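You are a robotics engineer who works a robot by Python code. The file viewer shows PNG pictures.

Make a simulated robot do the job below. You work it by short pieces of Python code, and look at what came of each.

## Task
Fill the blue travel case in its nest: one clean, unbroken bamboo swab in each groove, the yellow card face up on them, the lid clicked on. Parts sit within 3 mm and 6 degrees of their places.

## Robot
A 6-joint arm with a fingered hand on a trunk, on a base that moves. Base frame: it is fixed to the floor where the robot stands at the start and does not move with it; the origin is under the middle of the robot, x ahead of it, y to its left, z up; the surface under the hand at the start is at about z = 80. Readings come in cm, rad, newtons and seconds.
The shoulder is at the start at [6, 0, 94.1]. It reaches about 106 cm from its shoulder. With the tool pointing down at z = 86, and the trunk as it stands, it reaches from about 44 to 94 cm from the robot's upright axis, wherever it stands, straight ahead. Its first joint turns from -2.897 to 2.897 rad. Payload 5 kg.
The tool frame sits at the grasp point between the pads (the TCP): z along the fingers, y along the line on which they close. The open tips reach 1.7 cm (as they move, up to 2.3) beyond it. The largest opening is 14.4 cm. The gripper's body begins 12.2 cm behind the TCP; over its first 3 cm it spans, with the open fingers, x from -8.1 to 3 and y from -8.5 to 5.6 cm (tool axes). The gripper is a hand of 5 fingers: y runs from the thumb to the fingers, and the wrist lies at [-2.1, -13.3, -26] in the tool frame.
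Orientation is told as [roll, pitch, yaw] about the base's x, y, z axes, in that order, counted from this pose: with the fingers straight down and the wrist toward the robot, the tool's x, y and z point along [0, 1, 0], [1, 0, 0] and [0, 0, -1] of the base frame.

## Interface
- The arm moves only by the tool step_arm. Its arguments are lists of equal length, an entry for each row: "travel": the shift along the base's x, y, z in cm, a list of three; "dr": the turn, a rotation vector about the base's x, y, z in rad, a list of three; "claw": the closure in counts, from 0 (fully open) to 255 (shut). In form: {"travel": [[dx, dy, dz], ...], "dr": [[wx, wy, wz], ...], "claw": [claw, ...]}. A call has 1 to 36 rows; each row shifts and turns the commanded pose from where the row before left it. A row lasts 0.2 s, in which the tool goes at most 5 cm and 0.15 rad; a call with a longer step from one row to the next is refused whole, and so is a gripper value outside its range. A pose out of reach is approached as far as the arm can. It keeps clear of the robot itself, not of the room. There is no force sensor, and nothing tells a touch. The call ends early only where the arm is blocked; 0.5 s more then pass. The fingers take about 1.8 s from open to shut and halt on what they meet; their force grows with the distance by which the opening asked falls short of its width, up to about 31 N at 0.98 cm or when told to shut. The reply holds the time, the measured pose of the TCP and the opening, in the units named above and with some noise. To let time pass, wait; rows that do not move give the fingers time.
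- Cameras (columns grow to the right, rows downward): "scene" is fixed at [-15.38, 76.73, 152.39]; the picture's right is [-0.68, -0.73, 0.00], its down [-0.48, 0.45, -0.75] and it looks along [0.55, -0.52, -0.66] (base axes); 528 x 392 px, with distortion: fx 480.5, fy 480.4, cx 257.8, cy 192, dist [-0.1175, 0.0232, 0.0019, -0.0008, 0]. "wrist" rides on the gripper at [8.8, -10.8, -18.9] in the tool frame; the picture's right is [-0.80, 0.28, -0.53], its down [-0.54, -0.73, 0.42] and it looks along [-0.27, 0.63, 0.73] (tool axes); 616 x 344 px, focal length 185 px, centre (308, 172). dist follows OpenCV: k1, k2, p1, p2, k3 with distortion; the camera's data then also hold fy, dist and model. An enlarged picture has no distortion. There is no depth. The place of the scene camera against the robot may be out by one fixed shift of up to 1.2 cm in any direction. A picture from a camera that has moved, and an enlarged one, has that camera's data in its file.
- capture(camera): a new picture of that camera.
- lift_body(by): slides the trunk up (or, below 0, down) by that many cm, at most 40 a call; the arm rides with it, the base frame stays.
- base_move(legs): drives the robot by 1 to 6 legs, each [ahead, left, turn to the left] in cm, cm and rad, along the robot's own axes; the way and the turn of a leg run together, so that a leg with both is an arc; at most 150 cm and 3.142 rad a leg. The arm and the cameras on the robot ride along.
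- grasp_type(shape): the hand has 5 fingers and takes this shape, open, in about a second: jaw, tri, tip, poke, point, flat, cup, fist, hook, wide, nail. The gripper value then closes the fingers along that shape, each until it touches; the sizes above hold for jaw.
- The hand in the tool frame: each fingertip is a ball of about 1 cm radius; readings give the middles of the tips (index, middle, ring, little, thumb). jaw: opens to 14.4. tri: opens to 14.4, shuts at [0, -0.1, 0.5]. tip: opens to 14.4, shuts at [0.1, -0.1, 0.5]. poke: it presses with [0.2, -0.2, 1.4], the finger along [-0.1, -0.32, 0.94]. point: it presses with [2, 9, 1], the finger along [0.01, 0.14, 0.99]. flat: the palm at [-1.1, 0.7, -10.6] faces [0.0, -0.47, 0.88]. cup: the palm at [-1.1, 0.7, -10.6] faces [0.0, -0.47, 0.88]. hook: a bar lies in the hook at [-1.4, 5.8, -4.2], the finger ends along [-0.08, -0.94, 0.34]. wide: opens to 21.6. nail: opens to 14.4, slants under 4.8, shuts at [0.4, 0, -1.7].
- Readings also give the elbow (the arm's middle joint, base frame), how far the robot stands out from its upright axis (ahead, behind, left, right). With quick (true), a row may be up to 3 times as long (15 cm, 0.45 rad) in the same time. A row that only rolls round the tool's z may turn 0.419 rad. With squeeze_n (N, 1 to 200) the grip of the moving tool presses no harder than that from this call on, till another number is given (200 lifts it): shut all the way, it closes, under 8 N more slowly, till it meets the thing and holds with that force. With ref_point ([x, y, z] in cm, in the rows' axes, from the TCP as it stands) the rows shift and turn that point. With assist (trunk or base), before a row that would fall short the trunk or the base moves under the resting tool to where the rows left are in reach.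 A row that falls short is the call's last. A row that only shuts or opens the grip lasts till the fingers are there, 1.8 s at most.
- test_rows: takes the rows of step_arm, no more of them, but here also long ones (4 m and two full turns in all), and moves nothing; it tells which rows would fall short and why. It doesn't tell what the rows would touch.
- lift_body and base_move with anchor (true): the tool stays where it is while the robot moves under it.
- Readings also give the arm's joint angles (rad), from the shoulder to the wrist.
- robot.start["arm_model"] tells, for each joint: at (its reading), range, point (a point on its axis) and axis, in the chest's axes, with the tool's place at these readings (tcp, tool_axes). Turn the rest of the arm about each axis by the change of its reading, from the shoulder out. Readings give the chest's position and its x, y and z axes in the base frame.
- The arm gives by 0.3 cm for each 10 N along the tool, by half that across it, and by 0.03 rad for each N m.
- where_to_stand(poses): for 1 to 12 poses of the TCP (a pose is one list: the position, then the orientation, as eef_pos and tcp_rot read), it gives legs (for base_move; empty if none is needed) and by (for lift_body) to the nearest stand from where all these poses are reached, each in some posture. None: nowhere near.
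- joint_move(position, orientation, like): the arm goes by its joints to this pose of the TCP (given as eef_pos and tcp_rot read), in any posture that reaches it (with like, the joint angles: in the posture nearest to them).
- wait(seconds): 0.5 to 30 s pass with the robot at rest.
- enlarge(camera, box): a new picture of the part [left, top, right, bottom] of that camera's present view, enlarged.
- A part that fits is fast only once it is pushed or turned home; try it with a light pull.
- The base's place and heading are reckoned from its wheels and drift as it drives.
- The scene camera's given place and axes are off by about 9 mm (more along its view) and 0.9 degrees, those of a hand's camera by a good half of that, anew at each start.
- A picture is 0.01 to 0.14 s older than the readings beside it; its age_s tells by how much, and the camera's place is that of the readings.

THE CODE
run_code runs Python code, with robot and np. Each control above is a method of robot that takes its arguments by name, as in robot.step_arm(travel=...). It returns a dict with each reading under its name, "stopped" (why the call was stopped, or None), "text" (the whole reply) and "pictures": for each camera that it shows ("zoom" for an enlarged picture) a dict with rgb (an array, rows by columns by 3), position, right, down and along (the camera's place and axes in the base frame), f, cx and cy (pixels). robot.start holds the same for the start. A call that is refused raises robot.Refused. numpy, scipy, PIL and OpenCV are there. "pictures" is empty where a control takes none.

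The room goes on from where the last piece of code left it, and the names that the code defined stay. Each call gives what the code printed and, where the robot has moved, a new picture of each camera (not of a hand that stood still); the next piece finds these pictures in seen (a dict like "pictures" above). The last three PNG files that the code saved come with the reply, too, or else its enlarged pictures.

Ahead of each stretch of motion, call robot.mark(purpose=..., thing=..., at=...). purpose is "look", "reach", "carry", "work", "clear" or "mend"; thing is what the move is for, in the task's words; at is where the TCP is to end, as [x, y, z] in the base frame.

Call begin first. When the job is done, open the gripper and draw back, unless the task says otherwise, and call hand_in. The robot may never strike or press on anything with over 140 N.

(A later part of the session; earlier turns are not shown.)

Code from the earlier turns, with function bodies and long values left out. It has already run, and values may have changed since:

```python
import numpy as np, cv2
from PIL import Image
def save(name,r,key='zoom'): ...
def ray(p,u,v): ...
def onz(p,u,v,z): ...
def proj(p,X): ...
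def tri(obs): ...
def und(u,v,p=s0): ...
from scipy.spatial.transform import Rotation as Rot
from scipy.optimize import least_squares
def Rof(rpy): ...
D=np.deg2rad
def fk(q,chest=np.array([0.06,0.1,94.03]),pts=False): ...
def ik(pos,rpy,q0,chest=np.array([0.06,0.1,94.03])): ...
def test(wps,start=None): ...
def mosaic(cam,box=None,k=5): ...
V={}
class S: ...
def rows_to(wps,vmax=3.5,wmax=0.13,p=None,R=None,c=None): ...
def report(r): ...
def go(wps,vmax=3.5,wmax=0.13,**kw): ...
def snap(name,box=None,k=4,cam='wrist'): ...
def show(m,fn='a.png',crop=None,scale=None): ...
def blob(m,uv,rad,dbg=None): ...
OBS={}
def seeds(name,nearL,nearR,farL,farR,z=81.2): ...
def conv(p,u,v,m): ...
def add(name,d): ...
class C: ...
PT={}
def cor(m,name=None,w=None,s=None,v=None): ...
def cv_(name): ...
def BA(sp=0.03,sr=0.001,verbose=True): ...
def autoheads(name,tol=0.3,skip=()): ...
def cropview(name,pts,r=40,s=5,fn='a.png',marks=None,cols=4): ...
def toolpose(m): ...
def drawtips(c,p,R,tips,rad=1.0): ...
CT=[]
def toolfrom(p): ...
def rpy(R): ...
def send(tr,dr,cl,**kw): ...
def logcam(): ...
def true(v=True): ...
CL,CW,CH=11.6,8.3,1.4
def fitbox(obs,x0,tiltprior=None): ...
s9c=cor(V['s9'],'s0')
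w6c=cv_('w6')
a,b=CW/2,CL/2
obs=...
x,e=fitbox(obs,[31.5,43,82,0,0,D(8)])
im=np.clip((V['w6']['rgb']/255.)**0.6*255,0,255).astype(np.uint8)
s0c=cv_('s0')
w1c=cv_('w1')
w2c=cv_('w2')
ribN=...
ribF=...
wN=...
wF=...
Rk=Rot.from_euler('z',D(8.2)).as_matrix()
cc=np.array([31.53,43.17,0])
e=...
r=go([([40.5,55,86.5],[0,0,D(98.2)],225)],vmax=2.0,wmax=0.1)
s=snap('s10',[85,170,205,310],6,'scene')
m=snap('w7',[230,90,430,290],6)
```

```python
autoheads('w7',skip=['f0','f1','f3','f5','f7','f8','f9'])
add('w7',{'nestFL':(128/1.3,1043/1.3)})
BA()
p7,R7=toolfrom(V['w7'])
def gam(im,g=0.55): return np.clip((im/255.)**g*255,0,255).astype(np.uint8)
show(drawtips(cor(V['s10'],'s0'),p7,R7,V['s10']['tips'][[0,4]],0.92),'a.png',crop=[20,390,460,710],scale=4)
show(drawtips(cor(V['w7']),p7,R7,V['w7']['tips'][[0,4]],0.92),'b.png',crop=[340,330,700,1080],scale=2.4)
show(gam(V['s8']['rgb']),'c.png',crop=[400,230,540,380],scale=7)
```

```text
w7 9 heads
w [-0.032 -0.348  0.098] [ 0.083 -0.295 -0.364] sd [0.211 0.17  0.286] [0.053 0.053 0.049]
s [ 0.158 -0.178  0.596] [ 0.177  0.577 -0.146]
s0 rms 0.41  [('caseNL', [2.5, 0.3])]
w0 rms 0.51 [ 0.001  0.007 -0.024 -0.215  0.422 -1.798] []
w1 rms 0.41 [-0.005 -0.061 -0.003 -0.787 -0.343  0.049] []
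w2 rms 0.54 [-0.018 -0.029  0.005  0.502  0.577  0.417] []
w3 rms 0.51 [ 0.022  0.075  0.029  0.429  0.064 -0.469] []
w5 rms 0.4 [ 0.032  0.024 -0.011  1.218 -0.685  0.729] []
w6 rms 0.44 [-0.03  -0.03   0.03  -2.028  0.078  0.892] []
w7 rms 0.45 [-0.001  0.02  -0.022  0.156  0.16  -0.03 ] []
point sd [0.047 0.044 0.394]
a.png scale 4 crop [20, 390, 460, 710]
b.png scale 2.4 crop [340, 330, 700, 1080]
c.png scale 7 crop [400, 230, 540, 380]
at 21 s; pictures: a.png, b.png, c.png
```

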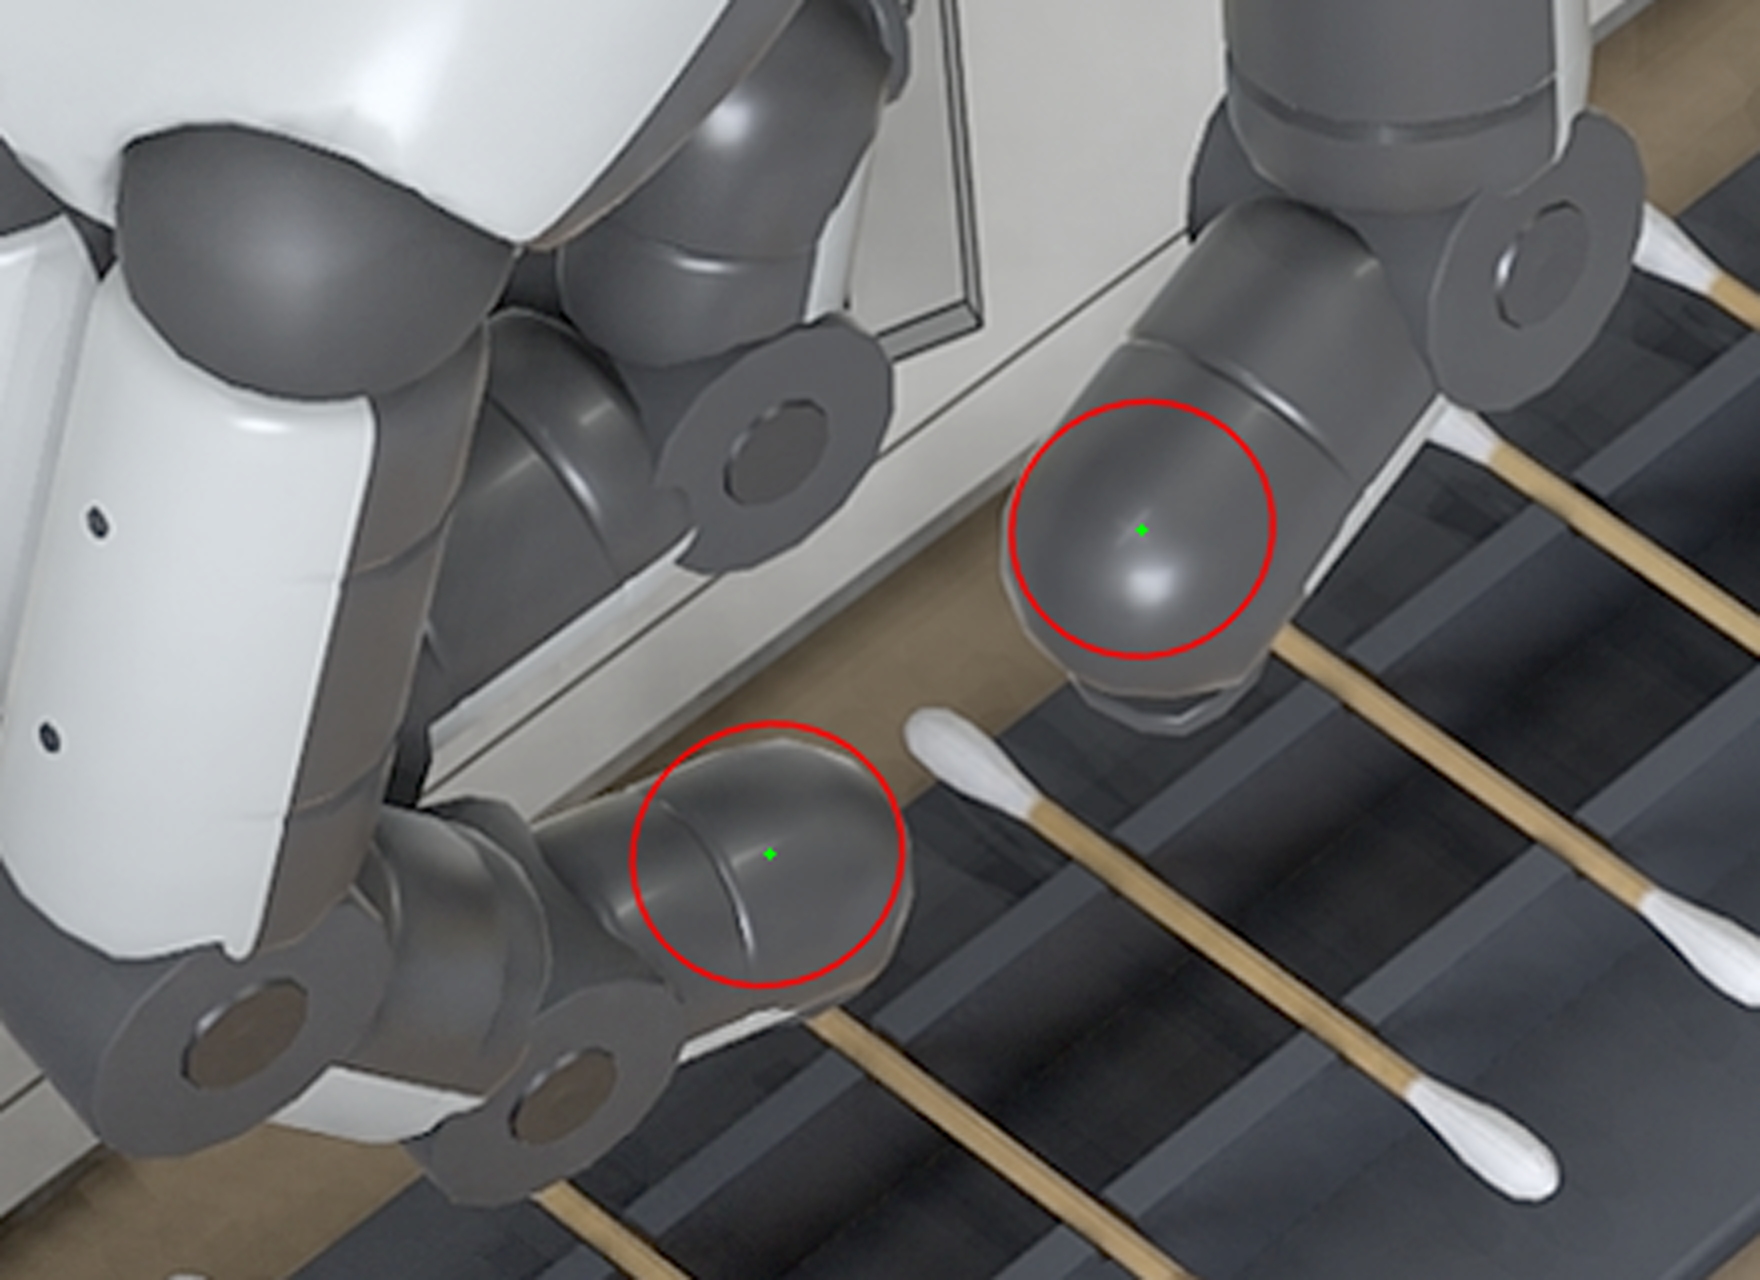

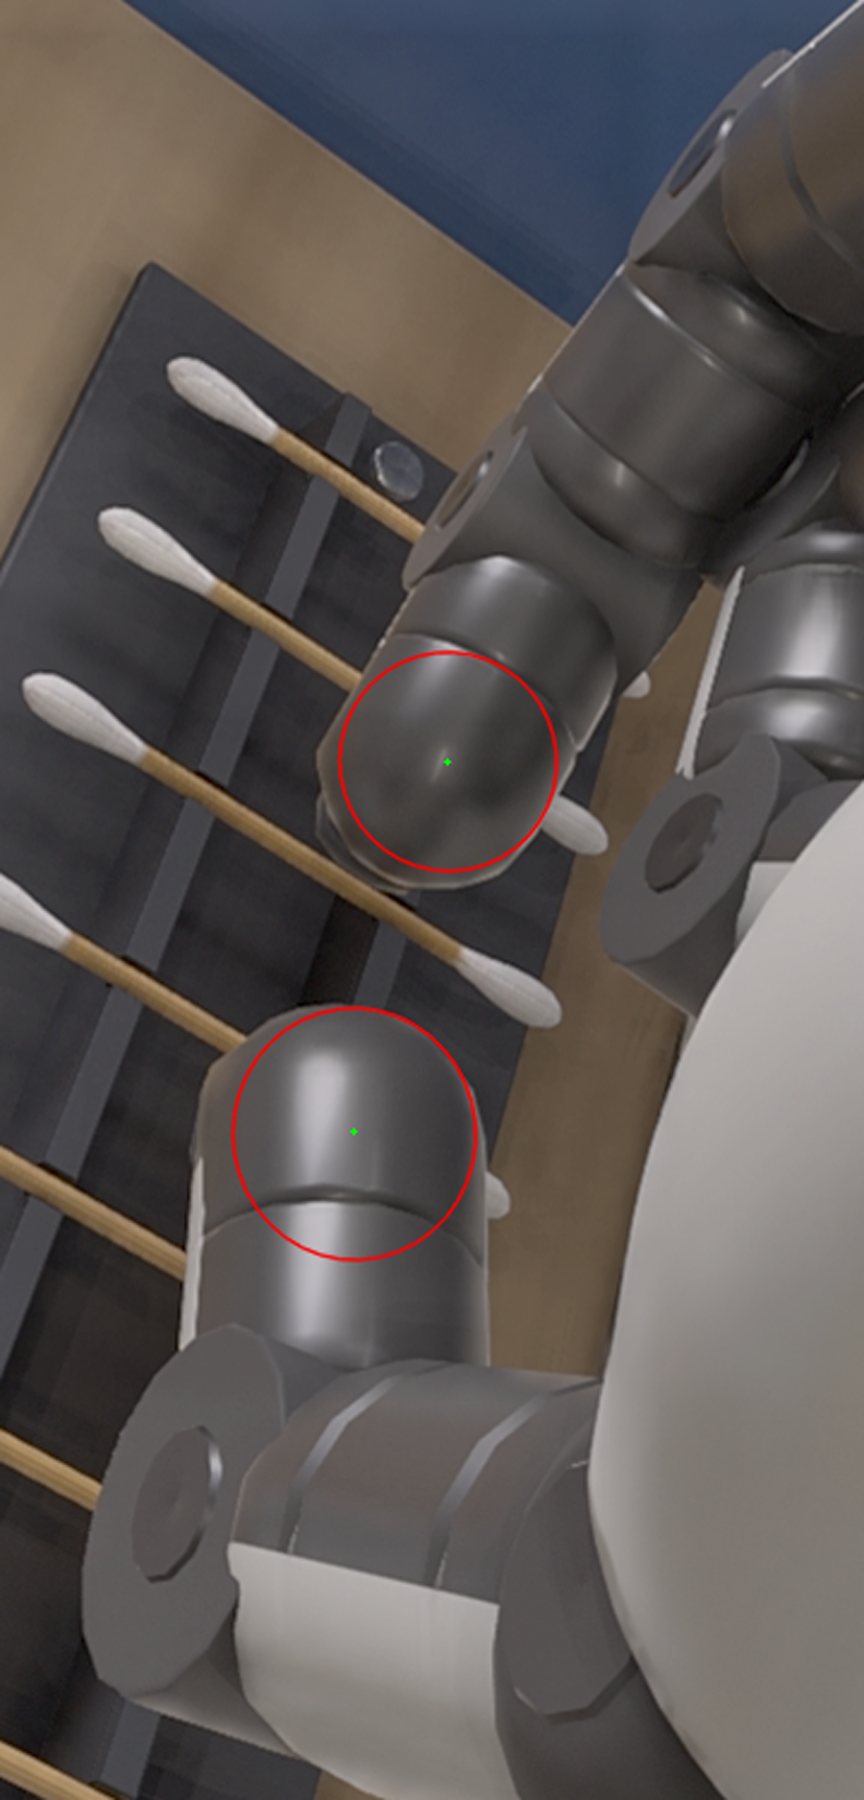

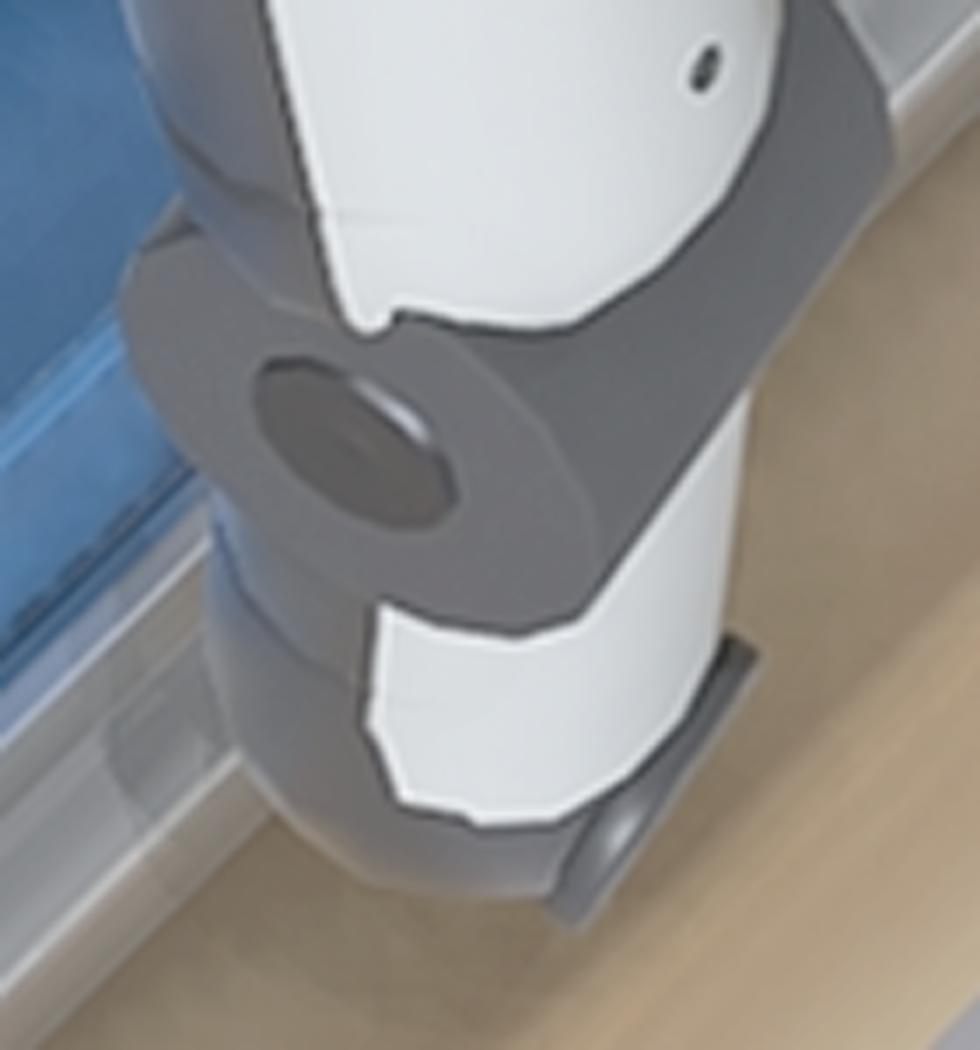

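```python
sc_=cor(V['s10'],'s0');wc_=cv_('w7')
def S_(q): return (sc_,20+q[0]/4,390+q[1]/4)
def W_(q): return (wc_,340+q[0]/2.4,330+q[1]/2.4)
G={}
for nm,a,b in[('thumb',(1148,550),(341,1146)),('index',(776,874),(437,769)),('thIP',(1543,263),(177,1503)),('DIP',(563,1097),(465,490)),('PIP',(247,1035),(700,158))]:
    X,e=tri([S_(a),W_(b)]);G[nm]=R7.T@(X-p7);print(nm,G[nm],round(e[0],3))
def onx(c,u,v,x):
    o,d=ray(c,u,v);o=R7.T@(o-p7);d=R7.T@d;return o+d*(x-o[0])/d[0]
for x in(0.1,0.3,0.5): print(x,'thumb nail',onx(*S_((1150,730)),x),onx(*S_((1175,733)),x),'index nail',onx(*W_((360,878)),x))
print('dirs in tool: scene',R7.T@ray(*S_((1148,550)))[1],'wrist',R7.T@ray(*W_((437,769)))[1])
print(C.v['w7'],V['w7']['tips'])
```

```text
thumb [ 0.285 -1.875 -1.662] 0.009
index [ 0.393  1.689 -1.453] 0.016
thIP [ 1.102 -5.112 -2.544] 0.019
DIP [ 1.177  4.081 -1.89 ] 0.005
PIP [ 1.425  6.187 -4.784] 0.006
0.1 thumb nail [ 0.1   -1.654  0.275] [ 0.1   -1.848  0.487] index nail [ 0.1    1.215 -0.105]
0.3 thumb nail [ 0.3   -1.535  0.021] [ 0.3   -1.729  0.232] index nail [ 0.3    0.951 -0.527]
0.5 thumb nail [ 0.5   -1.417 -0.233] [ 0.5   -1.61  -0.023] index nail [ 0.5    0.686 -0.95 ]
dirs in tool: scene [-0.588 -0.352  0.728] wrist [-0.375  0.533  0.759]
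[-0.001  0.02  -0.022  0.     0.    -0.   ] [[ 0.38  1.69 -1.64]
 [-1.35 -0.49 -6.94]
 [-3.55 -1.01 -8.  ]
 [-5.23 -1.07 -8.92]
 [ 0.32 -1.86 -1.92]]
at 21 s; pictures: none, as the robot has not moved
```

```python
def tiles(items,fn,size=480,cols=4,g=0.5):
    T=[]
    for nm,(u,v),r in items:
        s=size/(2*r);u0,v0=int(u-r),int(v-r)
        c=cv2.warpAffine(V[nm]['rgb'],np.array([[s,0,-u0*s+s/2-.5],[0,s,-v0*s+s/2-.5]],float),(size,size),flags=cv2.INTER_LANCZOS4)
        c=gam(c,g);cv2.putText(c,f'{nm} {u0},{v0} x{s:.1f}',(3,16),0,0.55,(0,255,0),1);T.append(c)
    while len(T)%cols: T.append(np.zeros_like(T[0]))
    Image.fromarray(np.vstack([np.hstack(T[i:i+cols]) for i in range(0,len(T),cols)])).save(fn)
tiles([('s2',(165,325),40),('s3',(152,340),40),('s4',(180,325),40),('s3',(108,315),40),('s5',(505,385),48),('s8',(475,325),48),('s9',(445,40),48),('s7',(440,305),48)],'a.png')
tiles([('w0',(1400,725),80),('w1',(980,1430),80),('w2',(1140,1340),80),('w3',(250,1045),80),('w4',(270,530),80),('w5',(700,1200),80),('w0',(1620,110),80),('w1',(1190,790),80)],'b.png')
```

```text
at 21 s; pictures: a.png, b.png
```

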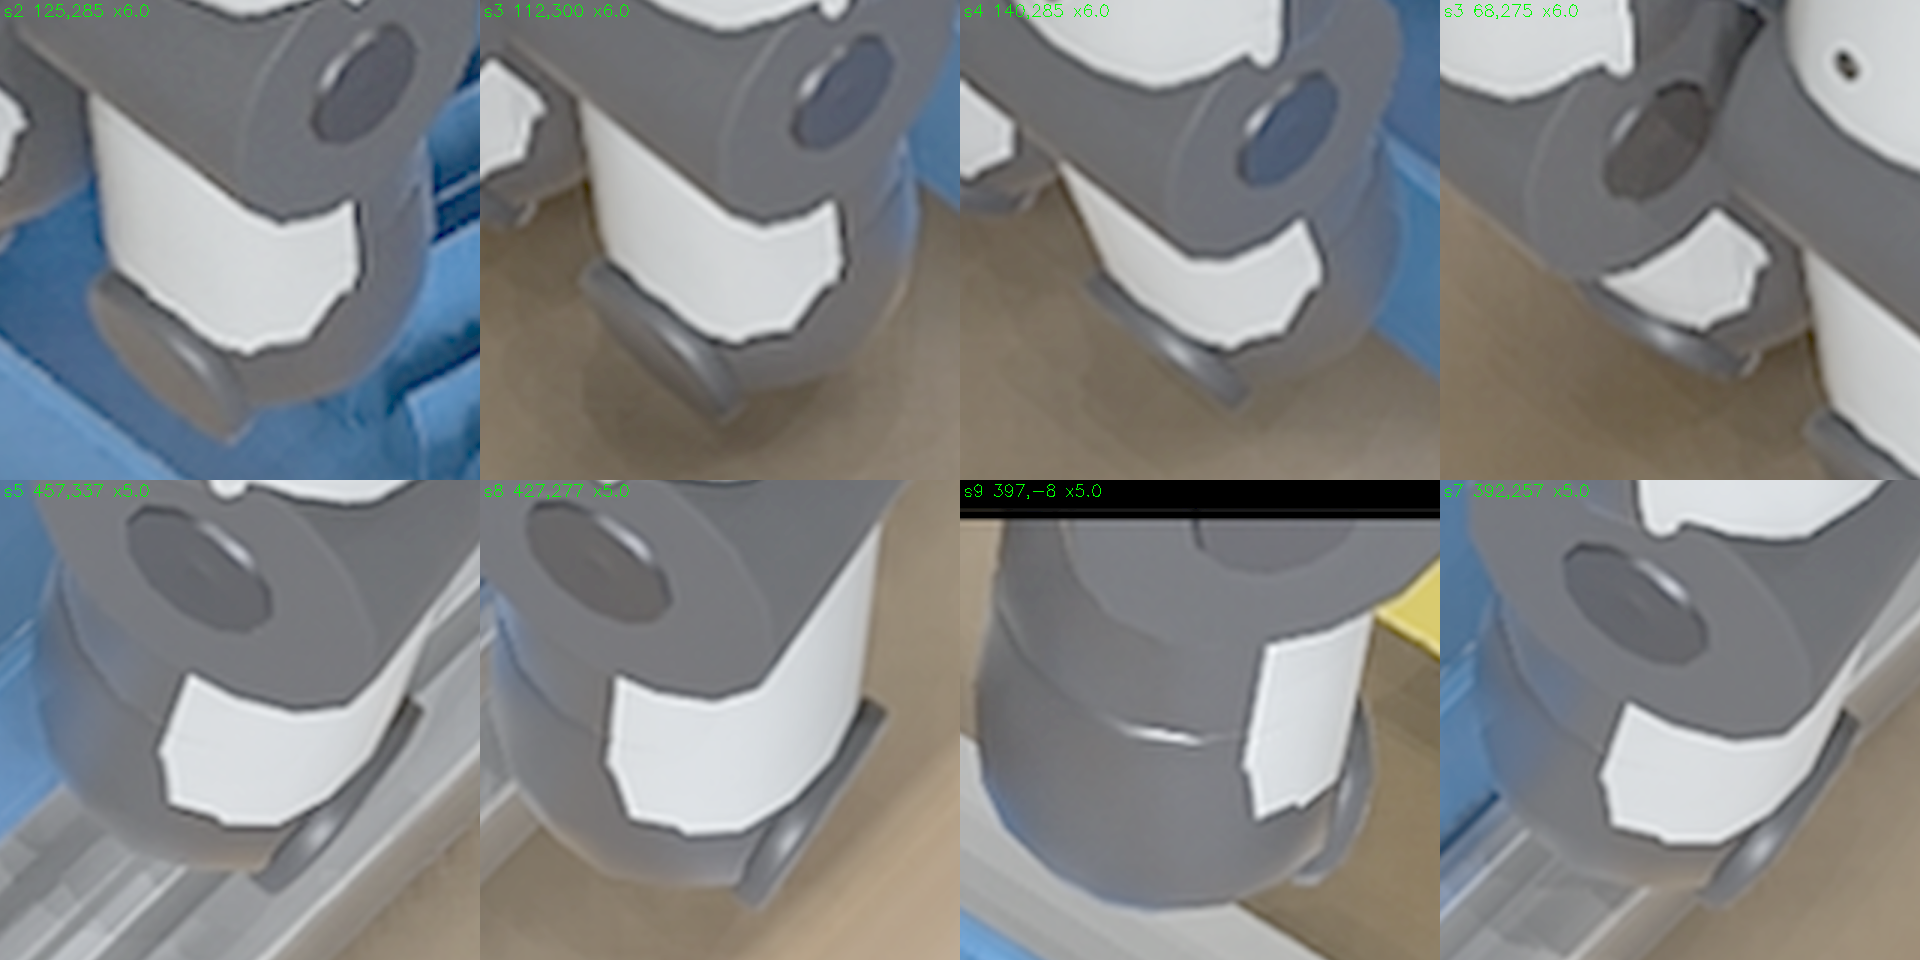

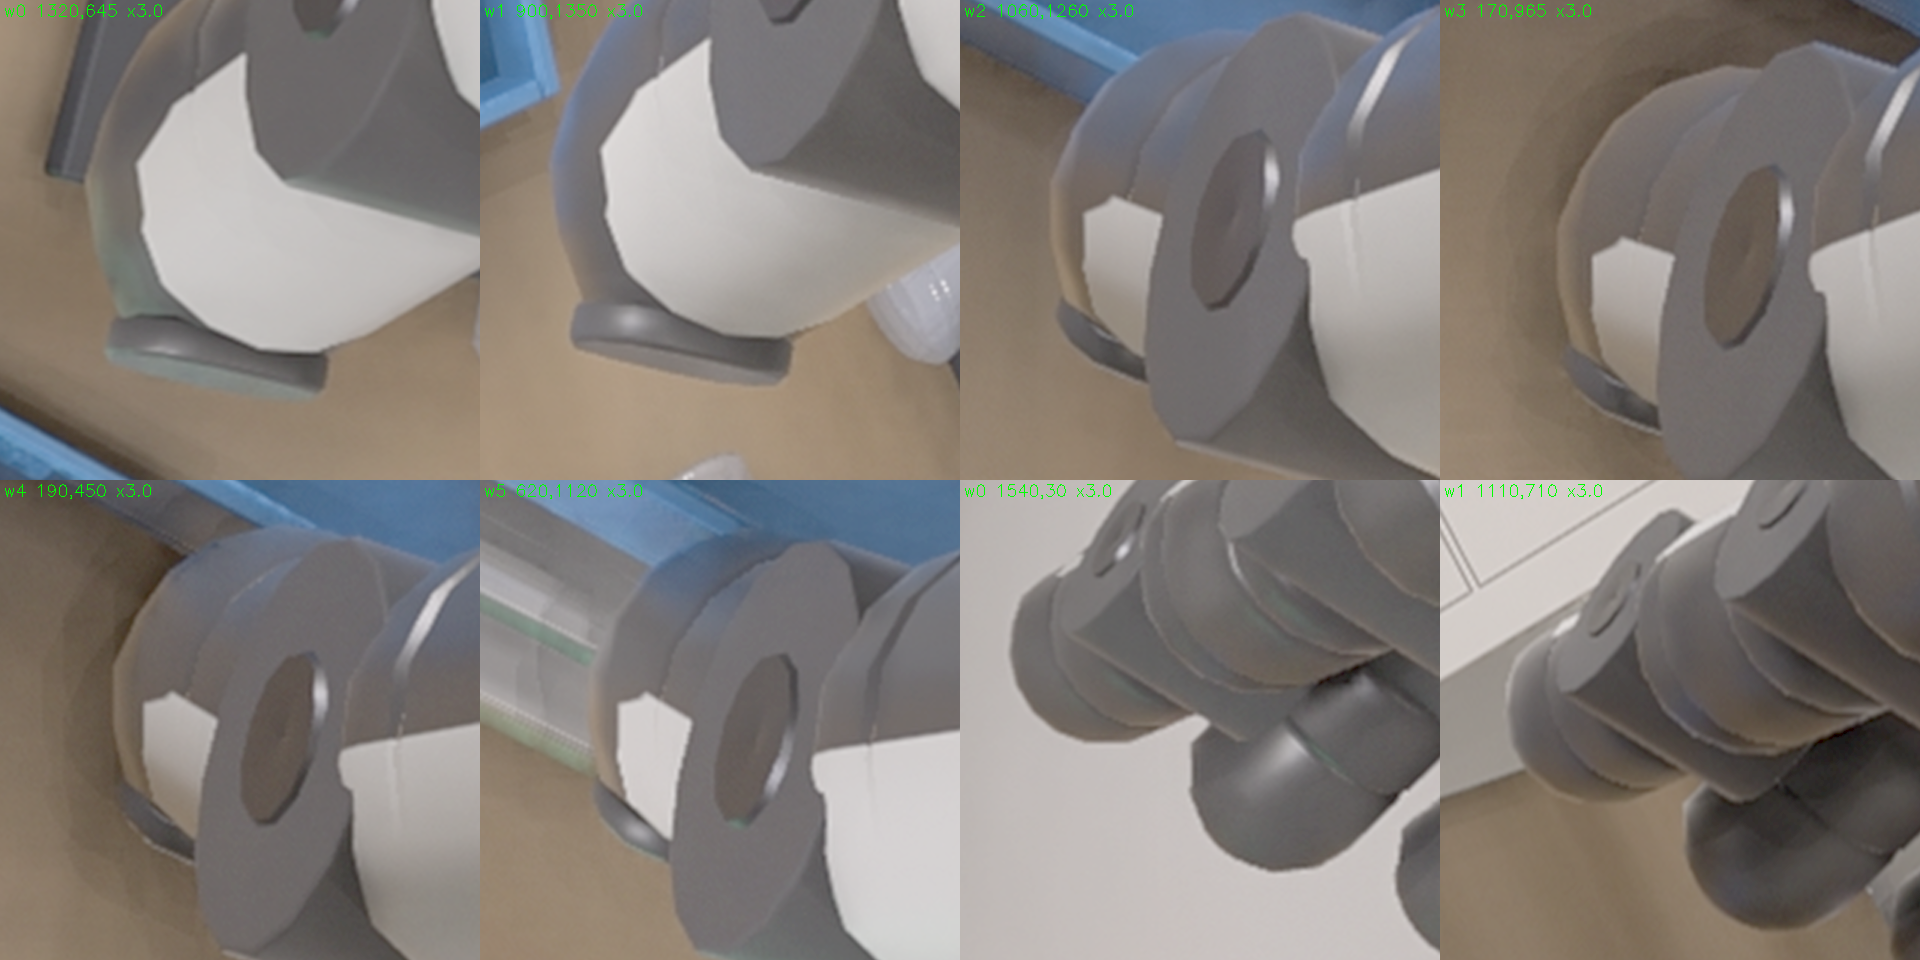

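```python
U,_,Vt=np.linalg.svd(np.mean([c[1] for c in CT],0));Q=U@Vt
C.zt=(Q@C.w[:3])[2]-0.21
def BA(sp=0.03,sr=0.001,verbose=True):
    cnt={}
    for k in OBS: cnt[k[1]]=cnt.get(k[1],0)+1
    ids=sorted(i for i in cnt if cnt[i]>=2)
    views=sorted({k[0] for k in OBS}); wv=[n for n in views if V[n]['cam']=='wrist']
    X0=np.array([tri([(cv_(k[0]),*q) for k,q in OBS.items() if k[1]==i])[0] for i in ids])
    ix={i:j for j,i in enumerate(ids)}
    per={n:([ix[k[1]] for k in OBS if k[0]==n and k[1] in ix],np.array([q for k,q in OBS.items() if k[0]==n and k[1] in ix]),[k[1] for k in OBS if k[0]==n and k[1] in ix]) for n in views}
    heads=[ix[i] for i in ids if i[0] in 'nf' and i[1:].isdigit()]
    groups=[heads]+[[ix[i] for i in ids if i.startswith(g)] for g in ('card','nest','case','ns','Case')]
    def f(x,split=False):
        w,s=x[:6],x[6:12];vv=x[12:12+6*len(wv)].reshape(-1,6);X=x[12+6*len(wv):].reshape(-1,3);res=[];out={}
        for n in views:
            c=cor(V[n],None,w,s,vv[wv.index(n)] if n in wv else None)
            e=proj(c,X[per[n][0]])-per[n][1]; out[n]=e; res.append(e.ravel()/1.0)
        if split: return out
        res+=[w[:3]/0.4,w[3:]/0.007,s[:3]/1.2,s[3:]/0.015,(vv[:,:3]/sp).ravel(),(vv[:,3:]/sr).ravel(),[((Q@w[:3])[2]-C.zt)/0.01]]
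        for g in groups:
            if len(g)>1: res.append((X[g,2]-X[g,2].mean())/0.02)
        return np.concatenate(res)
    x0=np.r_[C.w,C.s,np.concatenate([C.v.get(n,np.zeros(6)) for n in wv]),X0.ravel()]
    s=least_squares(f,x0,loss='soft_l1',f_scale=2.0,x_scale='jac');x=s.x
    C.w,C.s=x[:6],x[6:12];C.v={n:x[12+6*j:18+6*j] for j,n in enumerate(wv)}
    X=x[12+6*len(wv):].reshape(-1,3);PT.update({i:X[j] for j,i in enumerate(ids)})
    if verbose:
        print('w',C.w[:3],np.rad2deg(C.w[3:]),'s',C.s[:3],np.rad2deg(C.s[3:]))
        for n,e in f(x,True).items():
            print(n,'rms',np.sqrt((e**2).mean()).round(2),C.v[n]*[1,1,1,1e3,1e3,1e3] if n in C.v else '',[(per[n][2][j],e[j].round(1).tolist()) for j in range(len(e)) if np.hypot(*e[j])>2.5])
BA()
print(PT['botNR'],PT['n0'],PT['f0'],PT['n18'],PT['f18'],PT['nsL'],PT['nsR'])
tiles([('s2',(160,325),42),('w2',(1275,855),70),('s5',(505,375),56),('w5',(705,1195),70),('s10',(305,545),42),('w7',(510,665),60)],'a.png',size=630,cols=3)
tiles([('s8',(475,320),56),('s9',(440,40),56),('w6',(785,1200),70),('s3',(152,335),42),('w3',(405,565),70),('w1',(985,1400),90)],'b.png',size=630,cols=3)
```

```text
w [ 0.08  -0.438 -0.055] [ 0.083 -0.295 -0.364] s [ 0.158 -0.333  0.459] [ 0.178  0.577 -0.145]
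s0 rms 0.41  [('caseNL', [2.5, 0.3])]
w0 rms 0.51 [ 0.001  0.007 -0.024 -0.213  0.432 -1.795] []
w1 rms 0.41 [-0.005 -0.061 -0.003 -0.787 -0.355  0.048] []
w2 rms 0.54 [-0.018 -0.028  0.005  0.504  0.577  0.418] []
w3 rms 0.51 [ 0.021  0.075  0.029  0.432  0.069 -0.466] []
w5 rms 0.4 [ 0.032  0.024 -0.011  1.224 -0.683  0.728] []
w6 rms 0.44 [-0.03  -0.03   0.03  -2.027  0.073  0.89 ] []
w7 rms 0.45 [-0.001  0.02  -0.022  0.149  0.162 -0.031] []
[32.632  5.187 80.08 ] [37.681 63.8   81.758] [43.678 64.651 81.758] [43.781 21.079 81.76 ] [49.775 21.934 81.759] [30.559 50.288 80.717] [32.587 36.052 80.711]
at 21 s; pictures: a.png, b.png
```

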